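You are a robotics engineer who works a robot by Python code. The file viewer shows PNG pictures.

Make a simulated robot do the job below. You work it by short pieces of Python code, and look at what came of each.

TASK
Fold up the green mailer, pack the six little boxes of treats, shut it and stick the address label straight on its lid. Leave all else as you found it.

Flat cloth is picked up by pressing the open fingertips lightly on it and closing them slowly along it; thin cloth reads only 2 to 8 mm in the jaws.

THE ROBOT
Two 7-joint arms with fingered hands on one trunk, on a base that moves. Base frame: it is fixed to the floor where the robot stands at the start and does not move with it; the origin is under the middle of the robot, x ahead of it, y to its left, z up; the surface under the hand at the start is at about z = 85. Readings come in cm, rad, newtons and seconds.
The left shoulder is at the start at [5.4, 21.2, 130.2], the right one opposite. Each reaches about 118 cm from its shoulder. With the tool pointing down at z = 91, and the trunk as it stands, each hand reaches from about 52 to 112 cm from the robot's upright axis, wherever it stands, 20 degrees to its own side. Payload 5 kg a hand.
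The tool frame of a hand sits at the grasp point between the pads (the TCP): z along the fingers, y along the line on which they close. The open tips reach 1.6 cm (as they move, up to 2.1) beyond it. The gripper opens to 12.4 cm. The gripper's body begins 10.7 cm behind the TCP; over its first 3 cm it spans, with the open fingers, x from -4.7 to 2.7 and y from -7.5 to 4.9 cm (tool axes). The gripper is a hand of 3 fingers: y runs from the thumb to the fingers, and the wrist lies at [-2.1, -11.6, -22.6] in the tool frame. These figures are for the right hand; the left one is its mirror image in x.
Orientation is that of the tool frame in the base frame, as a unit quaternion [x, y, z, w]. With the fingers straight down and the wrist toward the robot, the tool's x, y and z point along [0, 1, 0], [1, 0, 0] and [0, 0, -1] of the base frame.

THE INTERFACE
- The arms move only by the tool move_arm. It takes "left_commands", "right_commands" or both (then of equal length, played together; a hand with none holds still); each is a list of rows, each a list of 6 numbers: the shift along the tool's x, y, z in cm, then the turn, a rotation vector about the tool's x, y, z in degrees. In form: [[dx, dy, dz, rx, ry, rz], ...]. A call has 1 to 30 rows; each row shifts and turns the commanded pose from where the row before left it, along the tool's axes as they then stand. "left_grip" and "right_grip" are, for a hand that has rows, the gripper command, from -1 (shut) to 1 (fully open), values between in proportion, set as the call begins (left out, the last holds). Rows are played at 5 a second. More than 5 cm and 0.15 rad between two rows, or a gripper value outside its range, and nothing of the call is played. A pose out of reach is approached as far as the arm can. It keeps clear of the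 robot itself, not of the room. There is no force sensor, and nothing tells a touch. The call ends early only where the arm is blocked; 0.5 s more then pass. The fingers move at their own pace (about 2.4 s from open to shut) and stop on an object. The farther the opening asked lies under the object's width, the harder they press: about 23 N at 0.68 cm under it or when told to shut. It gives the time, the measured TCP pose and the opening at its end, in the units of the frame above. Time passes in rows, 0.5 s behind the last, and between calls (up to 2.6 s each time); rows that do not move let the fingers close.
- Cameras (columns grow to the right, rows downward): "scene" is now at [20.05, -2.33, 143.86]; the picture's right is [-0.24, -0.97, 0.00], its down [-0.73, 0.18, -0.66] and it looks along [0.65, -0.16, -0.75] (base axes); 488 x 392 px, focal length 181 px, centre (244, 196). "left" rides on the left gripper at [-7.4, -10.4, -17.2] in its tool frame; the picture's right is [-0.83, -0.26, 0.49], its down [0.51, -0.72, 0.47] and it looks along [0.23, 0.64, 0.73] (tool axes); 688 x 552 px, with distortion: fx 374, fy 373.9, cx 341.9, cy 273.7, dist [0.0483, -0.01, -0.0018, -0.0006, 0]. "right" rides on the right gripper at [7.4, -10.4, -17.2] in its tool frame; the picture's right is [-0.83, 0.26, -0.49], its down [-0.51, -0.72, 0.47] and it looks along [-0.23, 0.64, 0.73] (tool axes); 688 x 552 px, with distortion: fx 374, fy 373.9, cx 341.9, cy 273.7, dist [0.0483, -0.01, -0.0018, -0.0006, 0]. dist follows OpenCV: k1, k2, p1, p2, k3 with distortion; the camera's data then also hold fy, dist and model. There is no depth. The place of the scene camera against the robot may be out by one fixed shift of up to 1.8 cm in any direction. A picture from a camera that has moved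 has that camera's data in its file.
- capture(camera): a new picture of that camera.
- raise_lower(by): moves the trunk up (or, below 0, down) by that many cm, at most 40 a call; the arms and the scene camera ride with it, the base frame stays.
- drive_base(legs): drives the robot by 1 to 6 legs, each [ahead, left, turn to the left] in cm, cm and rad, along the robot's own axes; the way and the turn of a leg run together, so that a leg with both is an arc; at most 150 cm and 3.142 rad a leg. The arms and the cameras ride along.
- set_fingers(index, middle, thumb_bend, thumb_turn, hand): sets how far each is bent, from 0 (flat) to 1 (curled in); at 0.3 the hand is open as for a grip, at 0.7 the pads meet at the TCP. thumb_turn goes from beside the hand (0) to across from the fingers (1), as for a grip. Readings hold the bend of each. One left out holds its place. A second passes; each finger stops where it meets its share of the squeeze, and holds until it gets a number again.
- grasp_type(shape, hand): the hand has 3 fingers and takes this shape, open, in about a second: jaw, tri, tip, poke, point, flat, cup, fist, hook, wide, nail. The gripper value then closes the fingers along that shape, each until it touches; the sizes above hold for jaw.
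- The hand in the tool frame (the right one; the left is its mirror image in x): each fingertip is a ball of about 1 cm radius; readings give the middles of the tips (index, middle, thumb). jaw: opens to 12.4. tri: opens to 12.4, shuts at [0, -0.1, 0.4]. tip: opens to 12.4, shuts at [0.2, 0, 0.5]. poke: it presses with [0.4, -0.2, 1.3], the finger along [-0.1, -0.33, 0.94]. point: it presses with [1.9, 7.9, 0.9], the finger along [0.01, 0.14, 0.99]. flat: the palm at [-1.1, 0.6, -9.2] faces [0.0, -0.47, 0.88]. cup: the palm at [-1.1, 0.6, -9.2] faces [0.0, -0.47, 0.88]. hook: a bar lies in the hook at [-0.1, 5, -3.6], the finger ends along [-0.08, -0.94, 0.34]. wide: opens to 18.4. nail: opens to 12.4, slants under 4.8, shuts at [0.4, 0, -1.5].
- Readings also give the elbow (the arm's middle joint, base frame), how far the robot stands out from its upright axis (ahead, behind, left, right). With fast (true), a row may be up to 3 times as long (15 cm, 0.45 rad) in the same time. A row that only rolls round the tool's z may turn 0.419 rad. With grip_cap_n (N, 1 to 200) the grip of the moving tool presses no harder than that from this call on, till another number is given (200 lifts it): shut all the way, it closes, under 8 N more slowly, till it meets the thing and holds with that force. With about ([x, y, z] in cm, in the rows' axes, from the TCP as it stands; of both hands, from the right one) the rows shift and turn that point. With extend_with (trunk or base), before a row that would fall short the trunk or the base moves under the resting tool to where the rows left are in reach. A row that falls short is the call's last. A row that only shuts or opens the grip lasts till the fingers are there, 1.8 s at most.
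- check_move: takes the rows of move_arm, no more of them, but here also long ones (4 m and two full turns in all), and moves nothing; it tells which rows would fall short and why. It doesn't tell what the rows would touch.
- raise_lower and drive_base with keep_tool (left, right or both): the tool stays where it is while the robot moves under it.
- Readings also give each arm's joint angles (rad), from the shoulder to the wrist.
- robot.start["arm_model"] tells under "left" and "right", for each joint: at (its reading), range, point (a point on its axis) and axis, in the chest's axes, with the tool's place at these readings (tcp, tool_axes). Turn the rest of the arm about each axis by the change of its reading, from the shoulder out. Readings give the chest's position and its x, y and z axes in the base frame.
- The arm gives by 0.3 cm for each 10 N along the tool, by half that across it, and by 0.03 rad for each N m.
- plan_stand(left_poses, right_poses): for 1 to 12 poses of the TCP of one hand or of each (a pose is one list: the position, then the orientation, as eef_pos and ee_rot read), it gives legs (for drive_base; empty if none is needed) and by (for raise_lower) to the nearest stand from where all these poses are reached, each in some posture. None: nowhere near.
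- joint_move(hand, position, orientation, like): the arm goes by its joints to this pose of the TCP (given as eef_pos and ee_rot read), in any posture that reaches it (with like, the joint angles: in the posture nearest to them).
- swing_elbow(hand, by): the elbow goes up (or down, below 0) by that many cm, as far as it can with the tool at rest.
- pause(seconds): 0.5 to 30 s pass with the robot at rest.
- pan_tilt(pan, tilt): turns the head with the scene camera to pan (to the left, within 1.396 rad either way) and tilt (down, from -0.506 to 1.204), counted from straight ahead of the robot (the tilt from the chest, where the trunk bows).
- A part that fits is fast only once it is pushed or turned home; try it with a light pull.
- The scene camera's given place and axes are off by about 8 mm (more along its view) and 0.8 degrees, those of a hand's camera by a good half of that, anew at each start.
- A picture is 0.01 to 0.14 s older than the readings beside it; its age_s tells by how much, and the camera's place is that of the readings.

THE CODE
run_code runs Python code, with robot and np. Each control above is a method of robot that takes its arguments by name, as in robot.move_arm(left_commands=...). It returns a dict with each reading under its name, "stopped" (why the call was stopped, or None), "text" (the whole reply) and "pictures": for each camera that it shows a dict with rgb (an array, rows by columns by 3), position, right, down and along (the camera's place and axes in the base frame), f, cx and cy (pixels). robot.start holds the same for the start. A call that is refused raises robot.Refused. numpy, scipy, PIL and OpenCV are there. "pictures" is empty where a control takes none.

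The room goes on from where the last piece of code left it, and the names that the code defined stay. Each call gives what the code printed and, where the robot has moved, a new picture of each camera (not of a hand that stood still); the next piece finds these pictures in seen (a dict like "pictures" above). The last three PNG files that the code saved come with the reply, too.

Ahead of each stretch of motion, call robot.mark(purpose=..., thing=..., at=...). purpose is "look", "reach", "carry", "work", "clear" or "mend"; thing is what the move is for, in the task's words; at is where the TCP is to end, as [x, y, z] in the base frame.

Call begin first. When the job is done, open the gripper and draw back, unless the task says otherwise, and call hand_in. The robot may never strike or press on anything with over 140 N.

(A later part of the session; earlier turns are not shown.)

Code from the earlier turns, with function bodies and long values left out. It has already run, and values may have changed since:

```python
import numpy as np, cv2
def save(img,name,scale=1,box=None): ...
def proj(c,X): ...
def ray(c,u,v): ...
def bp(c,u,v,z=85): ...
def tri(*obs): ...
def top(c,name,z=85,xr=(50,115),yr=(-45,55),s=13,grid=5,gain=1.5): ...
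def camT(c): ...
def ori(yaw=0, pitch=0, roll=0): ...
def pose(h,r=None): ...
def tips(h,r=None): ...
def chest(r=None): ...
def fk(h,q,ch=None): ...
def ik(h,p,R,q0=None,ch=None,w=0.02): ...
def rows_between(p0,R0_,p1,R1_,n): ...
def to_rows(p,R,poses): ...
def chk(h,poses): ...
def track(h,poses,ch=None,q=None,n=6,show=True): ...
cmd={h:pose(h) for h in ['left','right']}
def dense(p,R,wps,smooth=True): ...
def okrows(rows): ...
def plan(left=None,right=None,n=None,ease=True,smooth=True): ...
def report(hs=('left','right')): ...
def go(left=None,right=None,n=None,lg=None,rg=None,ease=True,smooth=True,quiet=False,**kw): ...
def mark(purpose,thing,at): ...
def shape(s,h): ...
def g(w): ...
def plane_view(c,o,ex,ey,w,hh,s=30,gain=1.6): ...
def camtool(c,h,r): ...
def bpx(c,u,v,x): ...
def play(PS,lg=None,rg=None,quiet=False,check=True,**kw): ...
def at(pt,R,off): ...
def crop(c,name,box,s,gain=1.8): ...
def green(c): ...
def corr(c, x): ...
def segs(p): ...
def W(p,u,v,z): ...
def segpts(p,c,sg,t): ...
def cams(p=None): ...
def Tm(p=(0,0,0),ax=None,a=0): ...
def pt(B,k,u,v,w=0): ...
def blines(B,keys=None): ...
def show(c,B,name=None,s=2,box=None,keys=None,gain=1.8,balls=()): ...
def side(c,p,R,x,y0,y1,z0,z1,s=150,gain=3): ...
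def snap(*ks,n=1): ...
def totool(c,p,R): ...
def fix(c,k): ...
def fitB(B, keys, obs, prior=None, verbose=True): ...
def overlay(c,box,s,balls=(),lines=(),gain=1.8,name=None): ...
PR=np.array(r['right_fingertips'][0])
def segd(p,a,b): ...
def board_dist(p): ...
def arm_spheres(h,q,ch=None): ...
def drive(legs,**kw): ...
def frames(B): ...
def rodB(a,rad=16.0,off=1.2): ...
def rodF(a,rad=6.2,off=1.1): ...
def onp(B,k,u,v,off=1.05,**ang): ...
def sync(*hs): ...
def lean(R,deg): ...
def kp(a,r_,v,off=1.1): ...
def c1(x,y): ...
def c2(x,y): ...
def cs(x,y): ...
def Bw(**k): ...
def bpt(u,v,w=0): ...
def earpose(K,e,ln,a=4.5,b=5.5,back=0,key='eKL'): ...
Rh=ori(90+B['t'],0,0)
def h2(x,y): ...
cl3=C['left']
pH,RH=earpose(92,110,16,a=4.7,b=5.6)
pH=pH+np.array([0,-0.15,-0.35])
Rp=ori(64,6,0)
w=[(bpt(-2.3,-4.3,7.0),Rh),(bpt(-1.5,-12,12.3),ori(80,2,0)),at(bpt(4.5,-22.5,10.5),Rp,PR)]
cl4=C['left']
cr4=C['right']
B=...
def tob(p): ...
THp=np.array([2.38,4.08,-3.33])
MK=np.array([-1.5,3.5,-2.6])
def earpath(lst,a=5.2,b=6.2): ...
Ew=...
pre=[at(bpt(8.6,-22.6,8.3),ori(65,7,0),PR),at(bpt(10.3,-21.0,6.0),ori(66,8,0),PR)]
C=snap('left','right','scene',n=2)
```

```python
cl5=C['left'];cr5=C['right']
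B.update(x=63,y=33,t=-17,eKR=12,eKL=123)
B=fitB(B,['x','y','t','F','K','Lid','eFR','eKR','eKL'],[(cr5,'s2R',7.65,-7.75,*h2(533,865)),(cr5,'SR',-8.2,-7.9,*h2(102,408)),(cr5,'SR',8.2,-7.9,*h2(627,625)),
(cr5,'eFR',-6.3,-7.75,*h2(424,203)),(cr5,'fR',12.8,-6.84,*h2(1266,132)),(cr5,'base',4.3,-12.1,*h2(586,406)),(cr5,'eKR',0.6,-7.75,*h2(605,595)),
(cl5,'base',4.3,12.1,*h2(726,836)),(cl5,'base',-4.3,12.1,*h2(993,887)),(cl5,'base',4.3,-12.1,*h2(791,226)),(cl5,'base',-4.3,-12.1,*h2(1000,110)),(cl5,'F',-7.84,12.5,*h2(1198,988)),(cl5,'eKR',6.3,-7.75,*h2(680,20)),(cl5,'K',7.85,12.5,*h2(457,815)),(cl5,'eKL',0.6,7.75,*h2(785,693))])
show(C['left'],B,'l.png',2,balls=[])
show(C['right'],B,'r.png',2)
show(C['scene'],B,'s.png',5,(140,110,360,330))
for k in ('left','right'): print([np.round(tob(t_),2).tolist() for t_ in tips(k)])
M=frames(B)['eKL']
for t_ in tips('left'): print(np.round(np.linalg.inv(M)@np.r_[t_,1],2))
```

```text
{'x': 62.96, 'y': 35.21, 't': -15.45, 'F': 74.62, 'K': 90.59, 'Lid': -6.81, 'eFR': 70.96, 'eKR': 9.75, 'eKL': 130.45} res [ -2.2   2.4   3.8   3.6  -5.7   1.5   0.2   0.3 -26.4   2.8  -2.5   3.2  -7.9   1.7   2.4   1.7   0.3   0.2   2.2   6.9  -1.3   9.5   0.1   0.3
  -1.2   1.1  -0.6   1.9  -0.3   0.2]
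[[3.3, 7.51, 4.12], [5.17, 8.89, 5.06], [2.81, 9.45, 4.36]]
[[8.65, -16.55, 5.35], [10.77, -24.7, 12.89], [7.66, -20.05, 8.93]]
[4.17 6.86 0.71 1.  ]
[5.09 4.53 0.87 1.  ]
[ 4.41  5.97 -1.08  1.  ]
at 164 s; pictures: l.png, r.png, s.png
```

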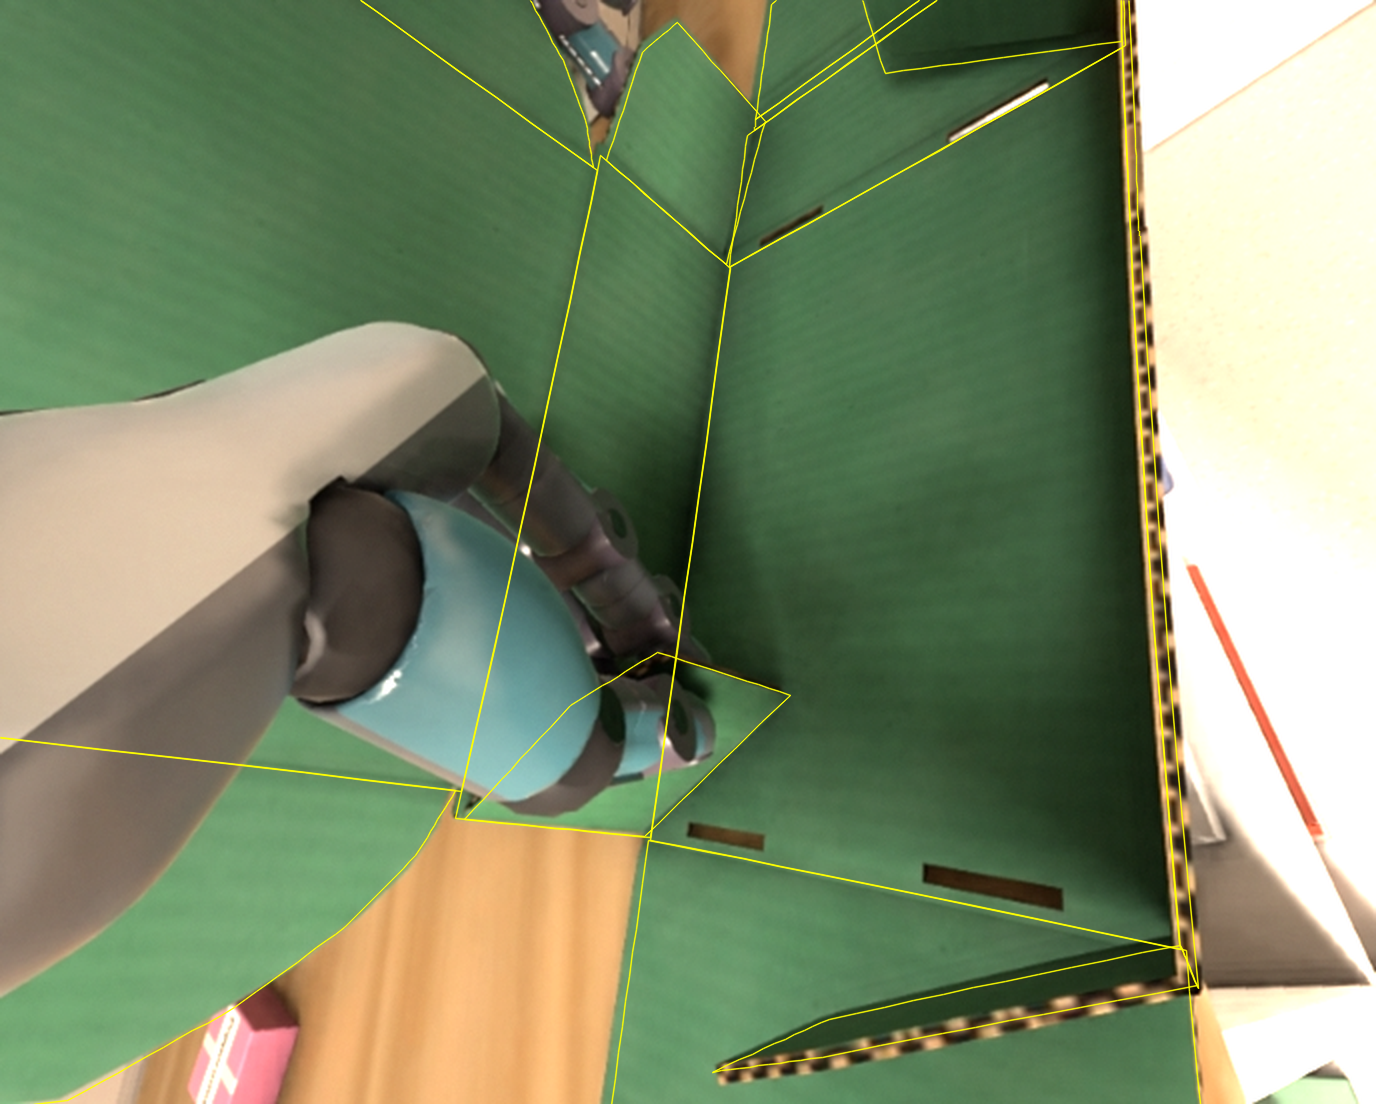

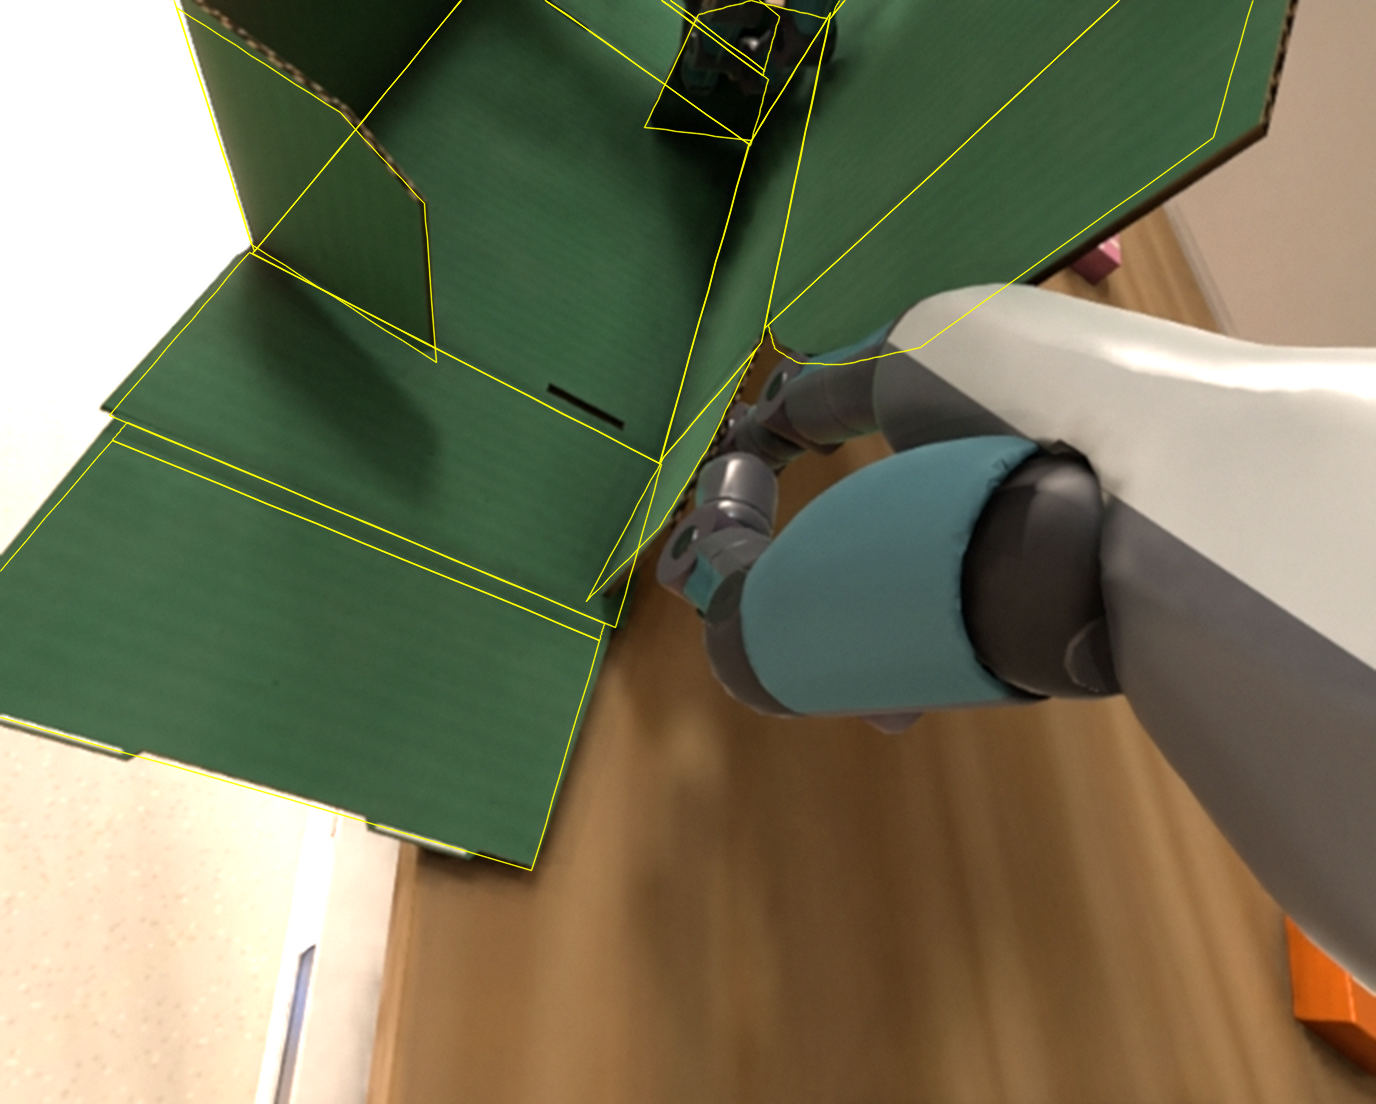

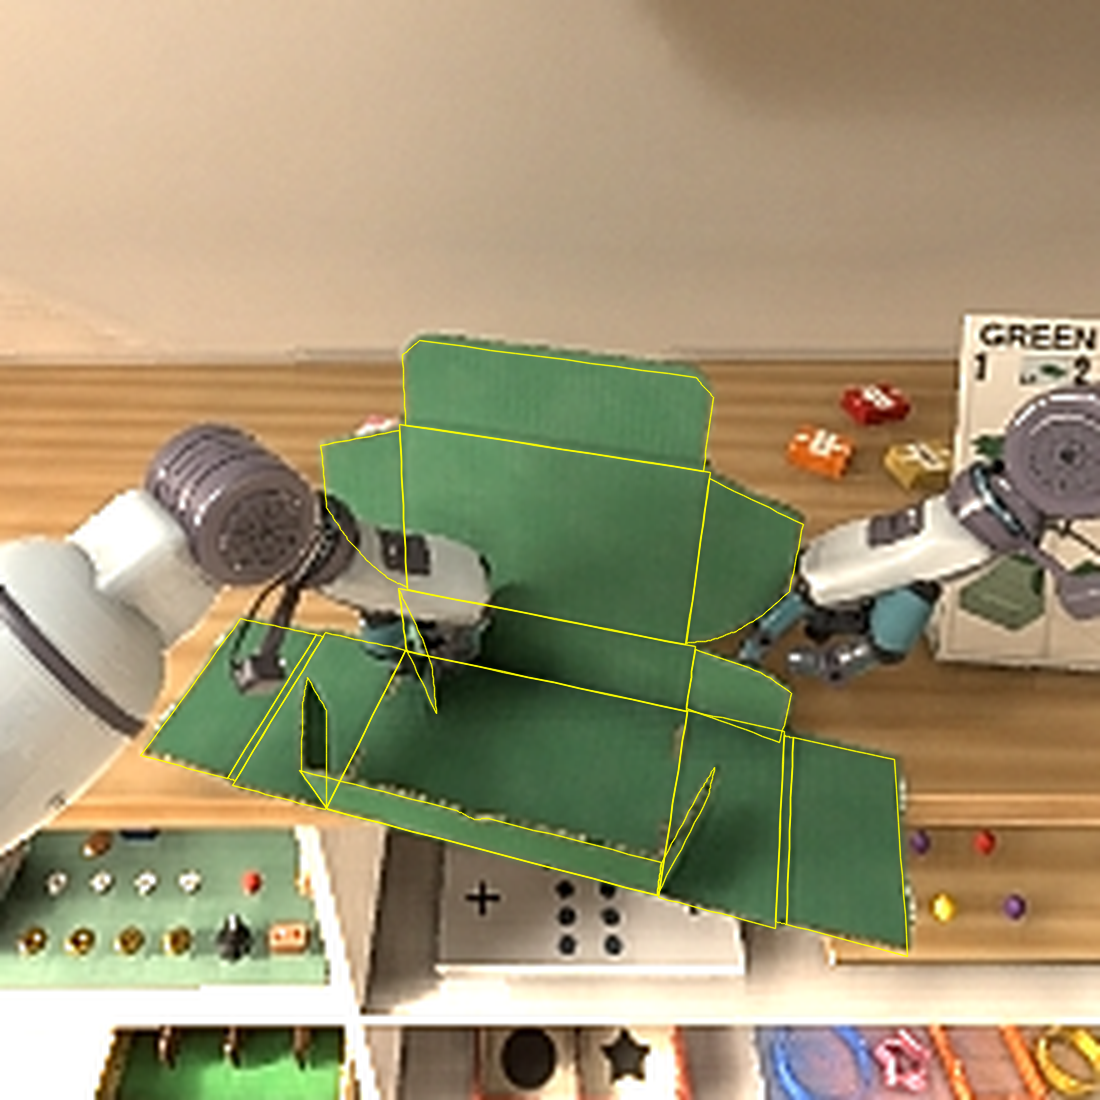

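```python
ob5=[(cr5,'s2R',7.65,-7.75,*h2(533,865)),(cr5,'SR',-8.2,-7.9,*h2(102,408)),(cr5,'SR',8.2,-7.9,*h2(627,625)),
(cr5,'eFR',-6.3,-7.75,*h2(424,203)),(cr5,'base',4.3,-12.1,*h2(586,406)),(cr5,'eKR',0.6,-7.75,*h2(605,595)),
(cl5,'base',4.3,12.1,*h2(726,836)),(cl5,'base',-4.3,12.1,*h2(993,887)),(cl5,'base',4.3,-12.1,*h2(791,226)),(cl5,'base',-4.3,-12.1,*h2(1000,110)),(cl5,'F',-7.84,12.5,*h2(1198,988)),(cl5,'eKR',6.3,-7.75,*h2(680,20)),(cl5,'K',7.85,12.5,*h2(457,815)),(cl5,'eKL',0.6,7.75,*h2(785,693))]
B2=fitB(B,['x','y','t','z','roll','pitch','F','K','eFR','eKR','eKL'],ob5)
for u,v in ((8.1,12.6),(-8.1,12.6),(8.1,-12.6),(-8.1,-12.6),(7.6,-28.9)): print(u,v,np.round(pt(B2,'base',u,v),2))
crop(C['right'],'r.png',(290,0,450,110),7,3)
```

```text
{'x': 62.8, 'y': 35.24, 't': -15.2, 'z': 85.72, 'roll': 0.05, 'pitch': -0.55, 'F': 76.12, 'K': 95.09, 'eFR': 69.66, 'eKR': 6.14, 'eKL': 131.05} res [-0.1  1.2  1.   0.2 -3.7 -1.5 -0.8 -1.5 -1.6 -0.8 -1.2  2.1 -0.3  1.6  0.9 -0.1 -0.2  3.  -2.2  4.3 -0.5 -1.1 -3.4 -4.4 -0.7  3.   1.7 -0.9]
8.1 12.6 [73.92 45.27 85.73]
-8.1 12.6 [58.28 49.52 85.58]
8.1 -12.6 [67.31 20.95 85.71]
-8.1 -12.6 [51.68 25.2  85.56]
7.6 -28.9 [62.55  5.35 85.7 ]
at 164 s; pictures: r.png
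```

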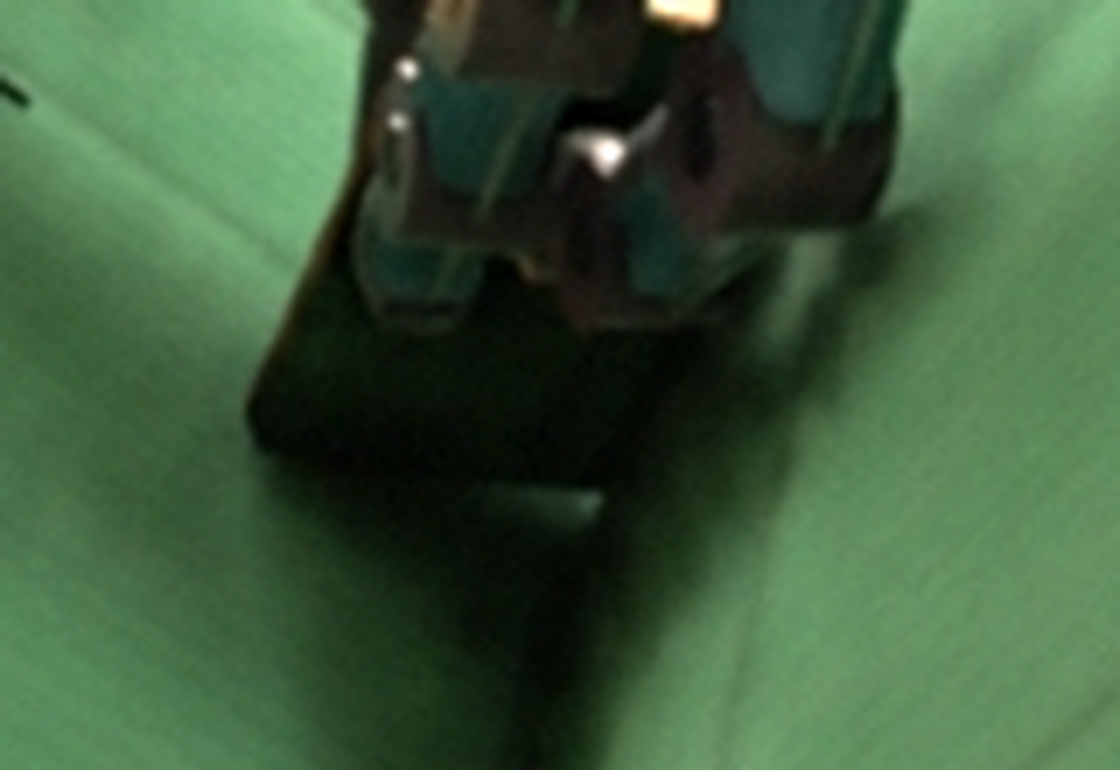

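```python
p,R=cmd['left']
mark('work','back wall of the mailer: press the base down by its ear',p+np.array([0,0,-0.9]))
go(left=[(p+np.array([0,0,-0.9]),R)],n=4,grip_cap_n=200)
C=snap('left','right',n=2)
show(C['left'],B,'l.png',2)
show(C['right'],B,'r.png',2)
M=frames(B)['eKL']
for t_ in tips('left'): print(np.round(np.linalg.inv(M)@np.r_[t_,1],2))
```

```text
rows 4
left p [68.58 42.31 89.93] dev [-0.02  0.01  1.03] rot [ 0.08 -0.09  0.18] gap 0.0 jaw elbow [ 29.84  81.3  100.37] 
   tips [[68.44, 41.67, 89.35], [70.2, 42.24, 90.07], [68.26, 43.36, 89.51]] tool [[-0.46, 0.57, 0.48], [1.51, 0.52, 0.3], [-0.12, -1.1, 0.39]] 
   q [1.049, 0.62, -0.768, 1.841, 1.014, -1.18, -0.567]
[4.19 6.54 0.75 1.  ]
[4.9  4.7  0.98 1.  ]
[ 4.36  5.99 -0.85  1.  ]
at 166 s; pictures: scene, l.png, r.png
```

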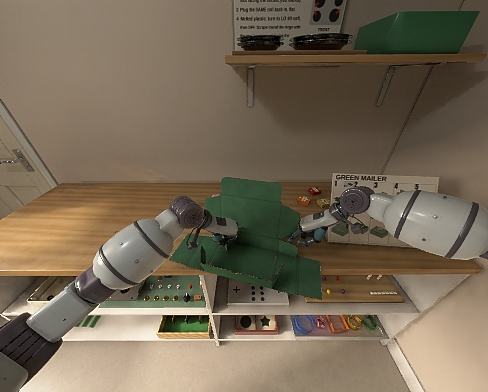

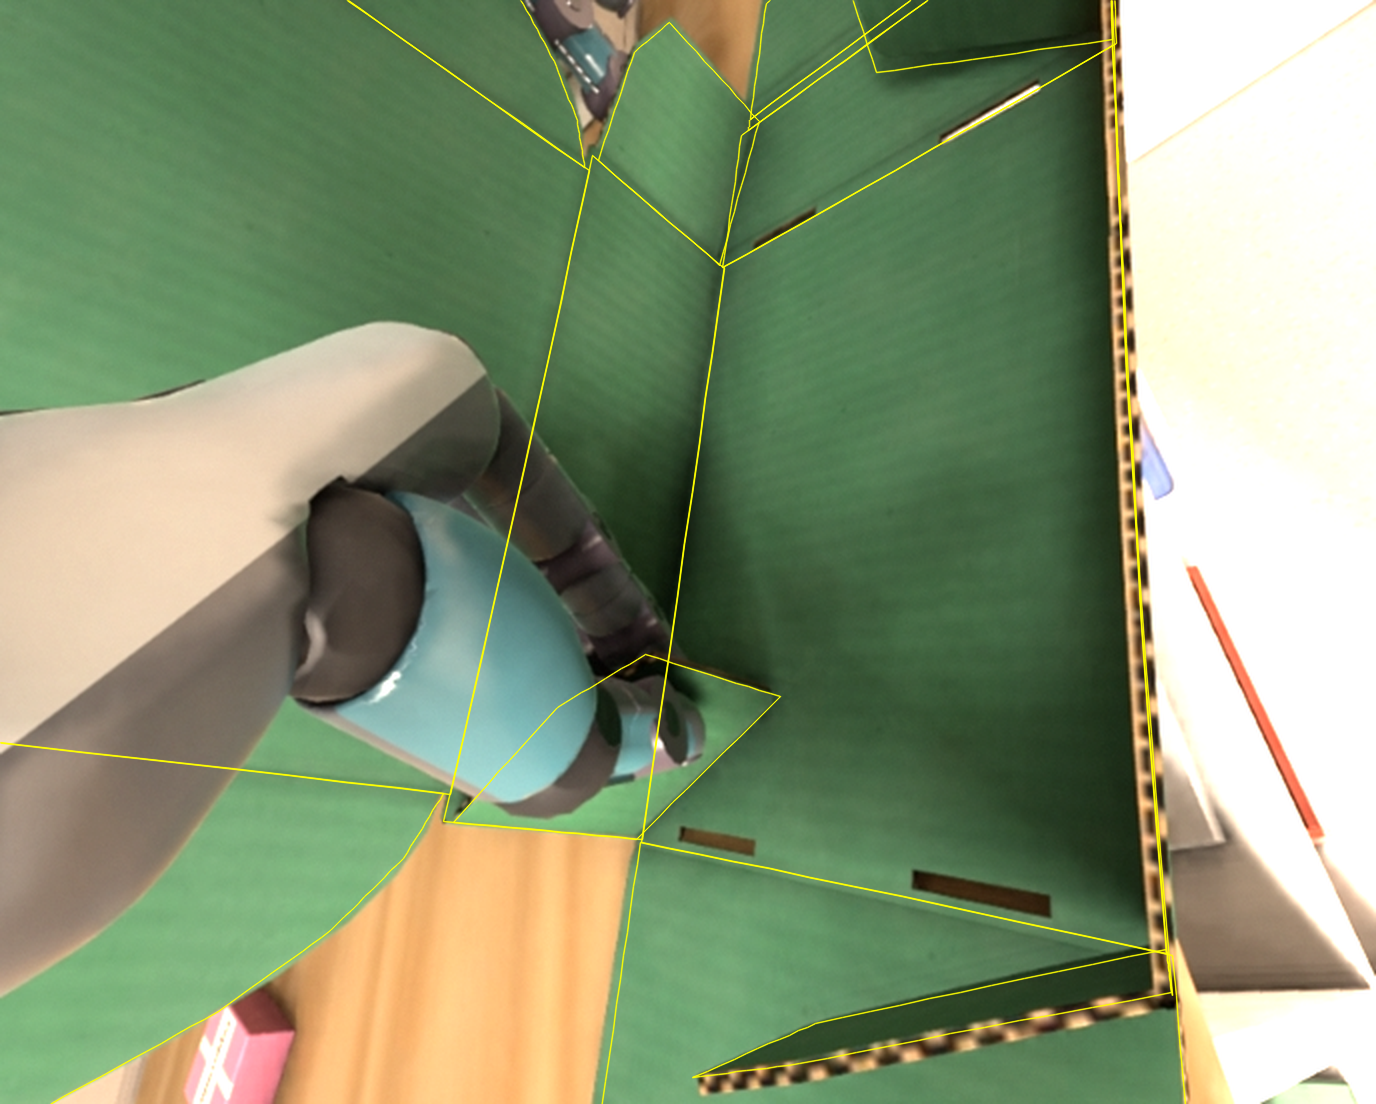

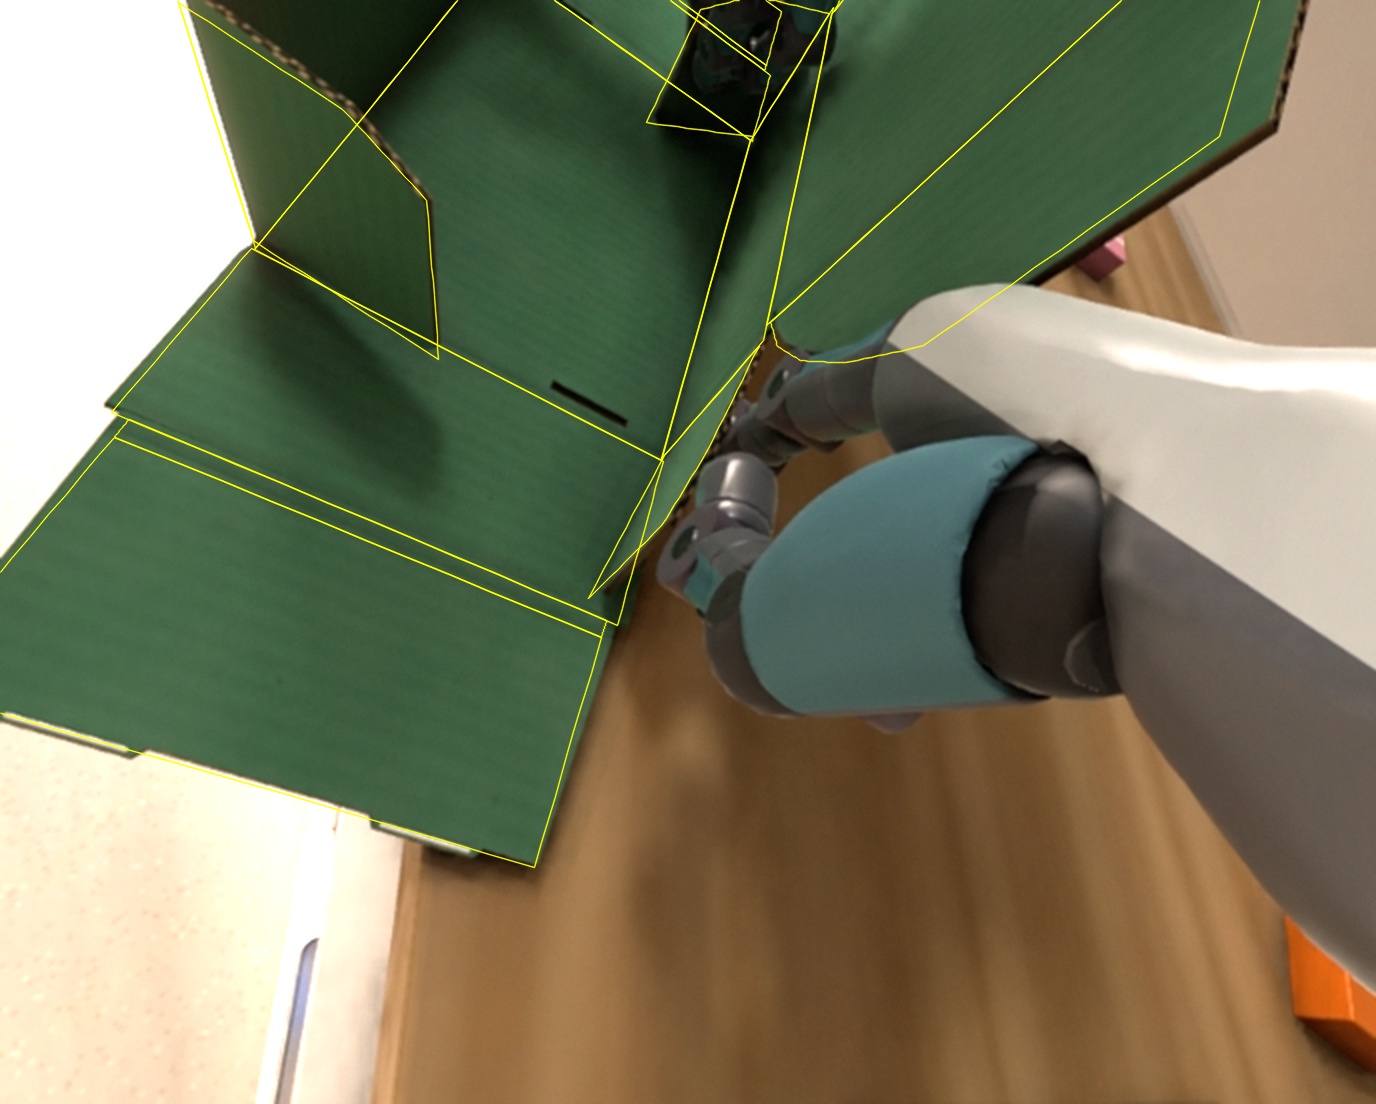

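```python
Ew=earpath([(2,64,0,0)],a=5.3,b=5.3)+earpath([(14,60,2,0),(38,58,0,0),(62,57,-3,0)],a=5.3,b=6.3)
mark('work','back-right ear of the mailer: fold in',Ew[-1][0])
go(right=Ew,n=10)
C=snap('left','right',n=2)
B.update(eKR=58)
show(C['left'],B,'l.png',2)
show(C['right'],B,'r.png',2)
report(['left'])
```

```text
rows 10
right p [58.76 10.98 91.03] dev [-0.07  0.05  0.16] rot [ 0.07 -0.04 -0.33] gap 11.91 point elbow [ 23.45 -29.18 121.59] 
   tips [[61.43, 18.45, 90.58], [59.61, 9.87, 97.95], [58.95, 15.51, 94.13]] tool [[1.87, 7.72, 0.06], [-1.32, -0.81, -6.89], [2.33, 3.73, -3.29]] 
   q [1.494, 1.171, -1.407, 2.009, 1.415, -0.834, -0.182]
left p [68.83 42.3  89.72] dev [0.23 0.01 0.82] rot [ 0.06 -0.21  0.53] gap 0.0 jaw elbow [ 29.76  81.53 100.53] 
   tips [[68.05, 41.38, 88.95], [70.47, 42.15, 89.81], [68.54, 43.31, 89.4]] tool [[-1.19, 0.65, 0.46], [1.49, 0.62, 0.35], [-0.08, -1.05, 0.3]] 
   q [1.044, 0.62, -0.768, 1.84, 1.011, -1.175, -0.567]
at 168 s; pictures: scene, right, l.png, r.png
```

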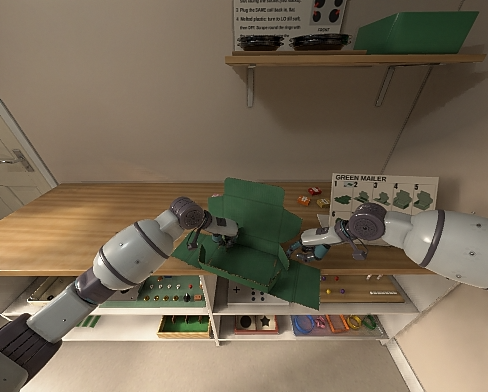

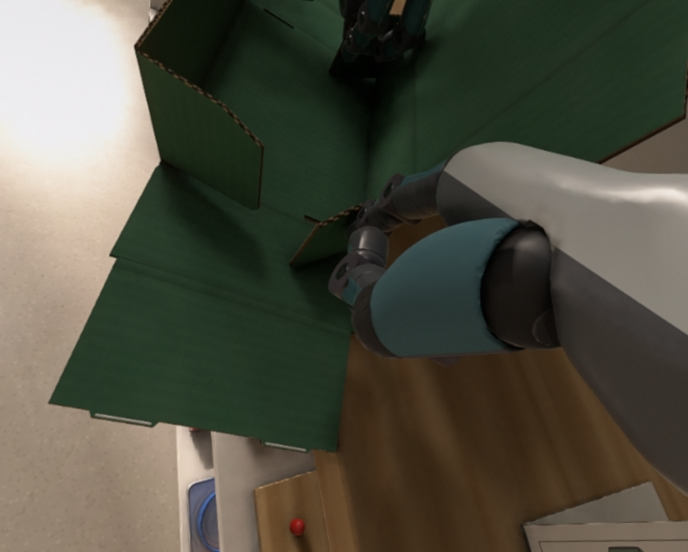

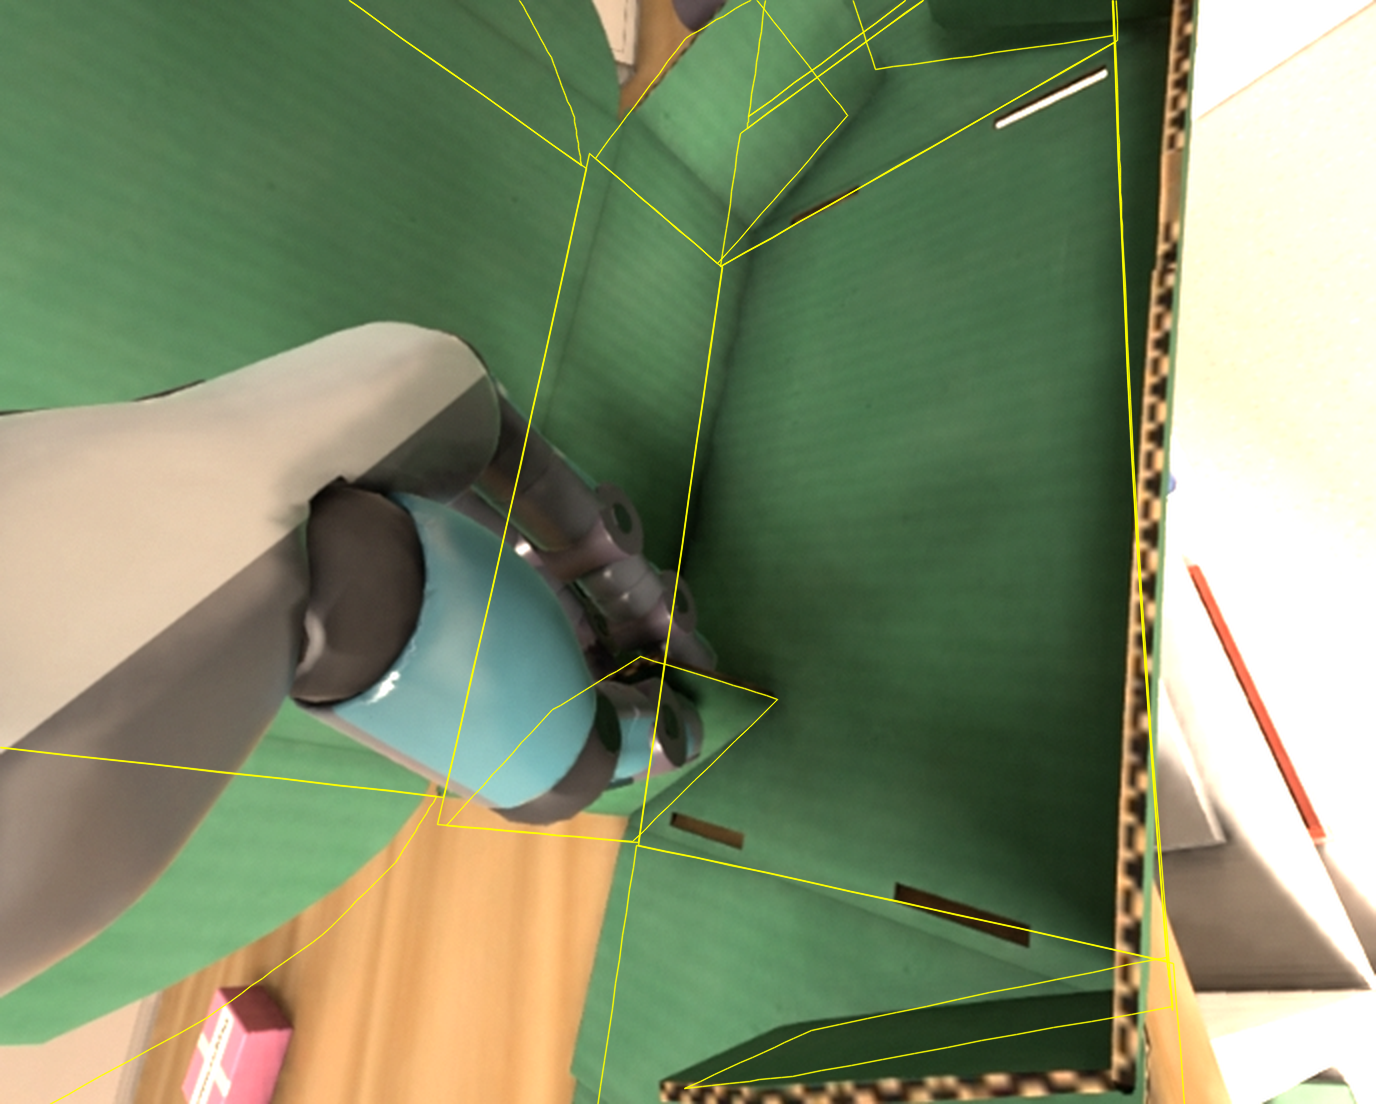

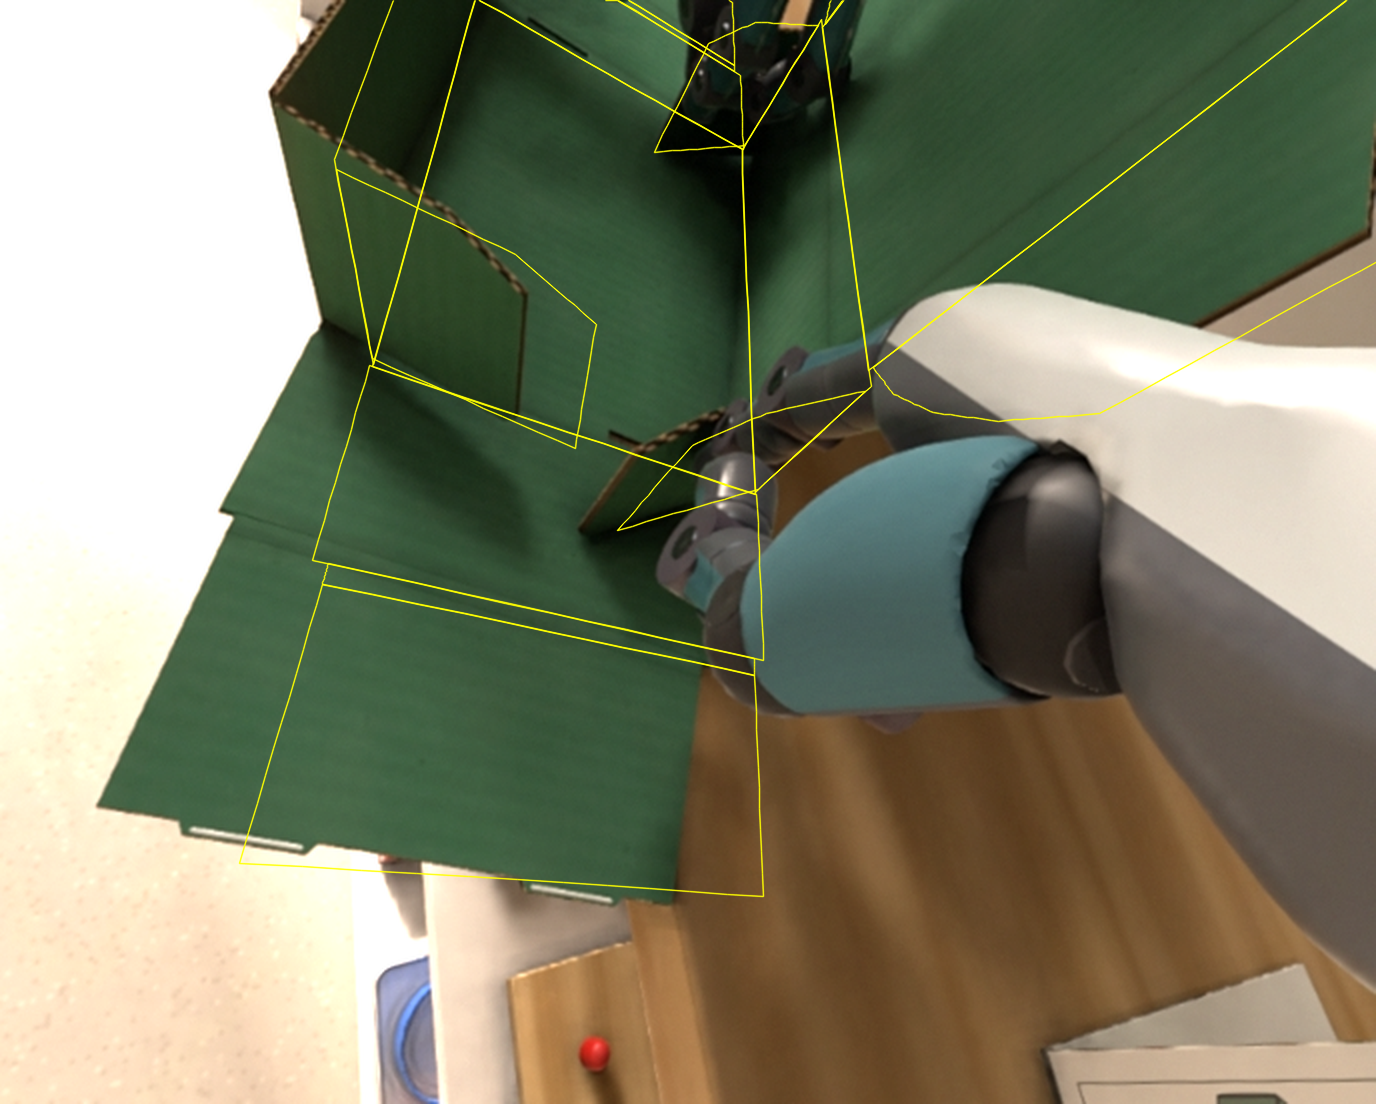

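```python
cl6=C['left'];cr6=C['right']
ob6=[(cr6,'s2R',-7.65,-7.75,*h2(97,805)),(cr6,'s2R',7.65,-7.75,*h2(675,905)),(cr6,'SR',-8.2,-7.9,*h2(220,511)),(cr6,'F',-7.84,-12.5,*h2(271,94)),
(cr6,'eFR',-6.3,-7.75,*h2(525,294)),(cr6,'base',-8.1,-12.6,*h2(323,323)),(cr6,'eKR',0.6,-7.75,*h2(581,530)),(cr6,'base',-4.3,12.1,*h2(557,37)),
(cl6,'base',4.3,12.1,*h2(708,831)),(cl6,'base',-4.3,12.1,*h2(962,915)),(cl6,'base',4.3,-12.1,*h2(826,204)),(cl6,'base',-4.3,-12.1,*h2(1051,100)),(cl6,'F',-7.84,12.5,*h2(1130,1085)),(cl6,'eFL',-6.3,7.75,*h2(663,1088)),(cl6,'SL',8.2,7.9,*h2(571,1072)),(cl6,'K',7.85,-12.5,*h2(620,112))]
B.update(t=-20,x=62,y=35)
B2=fitB(B,['x','y','t','z','roll','pitch','F','K','eFR','eKR','eFL','SR'],ob6)
for u,v in ((8.1,12.6),(-8.1,12.6),(8.1,-12.6),(-8.1,-12.6),(7.6,-28.9)): print(u,v,np.round(pt(B2,'base',u,v),2))
B1=fitB(B,['x','y','t','F','K','eFR','eKR','eFL','SR'],ob6)
B=B1
for k in ('left','right'): print([np.round(tob(t_),2).tolist() for t_ in tips(k)])
```

```text
{'x': 62.19, 'y': 35.5, 't': -20.59, 'z': 85.51, 'roll': 0.03, 'pitch': -0.75, 'F': 76.39, 'K': 88.81, 'eFR': 68.79, 'eKR': 50.05, 'eFL': 67.22, 'SR': 0.5} res [-3.8  3.6  0.   0.8  0.7 -0.7 -0.5  1.9 -0.2 -0.2 -1.6  2.1 -0.8  0.4 -2.4  1.3 -0.1  0.3  1.4 -1.1 -2.2  2.2 -2.7  0.9 -0.6  1.8 -4.8  0.2  1.7
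  2.2 -2.3 -1.2]
8.1 12.6 [74.21 44.45 85.51]
-8.1 12.6 [59.04 50.14 85.3 ]
8.1 -12.6 [65.35 20.85 85.5 ]
-8.1 -12.6 [50.18 26.55 85.28]
7.6 -28.9 [59.15  5.77 85.48]
{'x': 62.25, 'y': 35.48, 't': -20.69, 'F': 75.28, 'K': 89.0, 'eFR': 69.15, 'eKR': 50.81, 'eFL': 67.12, 'SR': 1.42} res [-3.9  2.5 -0.   1.   1.2 -1.3 -0.7  3.2 -0.3 -0.3 -1.1  3.  -2.2  0.8 -2.1  3.   1.8  0.2  1.2 -1.4 -0.8  4.1 -2.5  2.8 -0.6  1.6 -4.1  0.2  4.8
  0.6 -0.2  2.2]
[[3.34, 7.57, 3.75], [5.34, 9.15, 4.61], [3.12, 9.55, 4.2]]
[[5.25, -16.22, 5.38], [6.58, -24.88, 12.75], [3.97, -19.84, 8.93]]
at 168 s; pictures: none, as the robot has not moved
```

```python
t0=B['t']
Ew=earpath([(64,76+t0,-3,0)],a=5.4,b=5.2)+earpath([(86,72+t0,-5,0),(115,63+t0,-3,0),(145,48+t0,5,0),(165,38+t0,14,0),(181,34+t0,18,0)],a=5.4,b=6.0)
print(track('right',Ew))
print(chk('right',Ew))
print([ (j['range']) for j in robot.start['arm_model']['right']['joints']] if 'joints' in robot.start['arm_model']['right'] else robot.start['arm_model']['right'].keys())
```

```text
right [57.55 11.75 91.09] err 0.00 q [ 1.49  1.18 -1.41  2.05  1.36 -0.84 -0.1 ] elbow [ 23.2  -29.59 121.5 ] wrist [ 53.4    2.   114.22]
right [56.05 14.23 91.4 ] err 0.00 q [ 1.49  1.15 -1.41  2.11  1.24 -0.9   0.1 ] elbow [ 24.41 -28.9  121.03] wrist [ 51.74   5.43 114.87]
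right [56.02 17.7  91.12] err 0.00 q [ 1.46  1.1  -1.4   2.17  1.02 -0.92  0.42] elbow [ 25.79 -27.77 119.4 ] wrist [ 49.78   9.13 114.24]
right [56.88 21.11 90.  ] err 0.00 q [ 1.32  1.05 -1.34  2.24  0.6  -0.99  0.88] elbow [ 25.99 -26.38 115.41] wrist [ 45.87  13.02 111.45]
right [58.29 22.85 88.75] err 0.00 q [ 1.19  0.99 -1.3   2.26  0.24 -1.07  1.16] elbow [ 25.53 -24.75 111.09] wrist [ 43.    15.84 107.83]
right [59.86 23.26 88.2 ] err 0.00 q [ 1.14  0.95 -1.29  2.24  0.1  -1.1   1.24] elbow [ 25.62 -23.66 109.17] wrist [ 42.86  17.04 106.06]
[ 1.14  0.95 -1.29  2.24  0.1  -1.1   1.24]
every row is in reach
right fingertips at the last pose, as now bent (base frame): [[71.5, 5.5, 90.5], [61.1, 2.9, 94.4], [66.8, 6.2, 92.4]]
dict_keys(['at', 'range', 'point', 'axis', 'slides', 'tcp', 'tool_axes'])
at 168 s; pictures: scene
```

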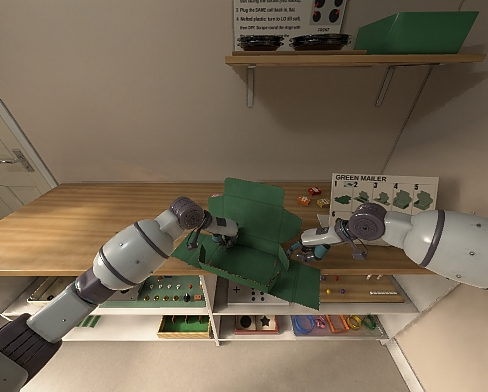

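```python
print(np.round(robot.start['arm_model']['right']['range'],2).tolist())
go(right=Ew[:4],n=14)
C=snap('left','right',n=2)
B.update(eKR=140)
show(C['left'],B,'l.png',2)
show(C['right'],B,'r.png',2)
report(['left'])
```

```text
[[-1.15, 2.97], [-0.4, 2.57], [-2.57, 2.57], [0.03, 2.51], [-2.86, 2.86], [-2.01, 2.01], [-3.0, 3.0]]
rows 14
right p [56.88 21.24 90.11] dev [-0.    0.13  0.11] rot [ 0.04 -0.12 -0.13] gap 0.05 point elbow [ 26.62 -26.56 116.05] 
   tips [[62.85, 26.45, 90.8], [56.22, 19.42, 96.9], [58.86, 24.88, 93.72]] tool [[1.9, 7.72, 0.0], [-1.32, -0.81, -6.89], [2.33, 3.73, -3.29]] 
   q [1.349, 1.049, -1.372, 2.239, 0.599, -0.981, 0.901]
left p [68.84 42.21 89.58] dev [ 0.24 -0.09  0.68] rot [-0.05 -0.12  0.28] gap 0.0 jaw elbow [ 30.36  81.78 100.33] 
   tips [[68.55, 41.43, 89.02], [70.49, 42.0, 89.63], [68.67, 43.28, 89.3]] tool [[-0.64, 0.66, 0.41], [1.48, 0.67, 0.38], [0.06, -1.08, 0.29]] 
   q [1.047, 0.62, -0.768, 1.836, 1.014, -1.175, -0.571]
at 171 s; pictures: scene, right, l.png, r.png
```

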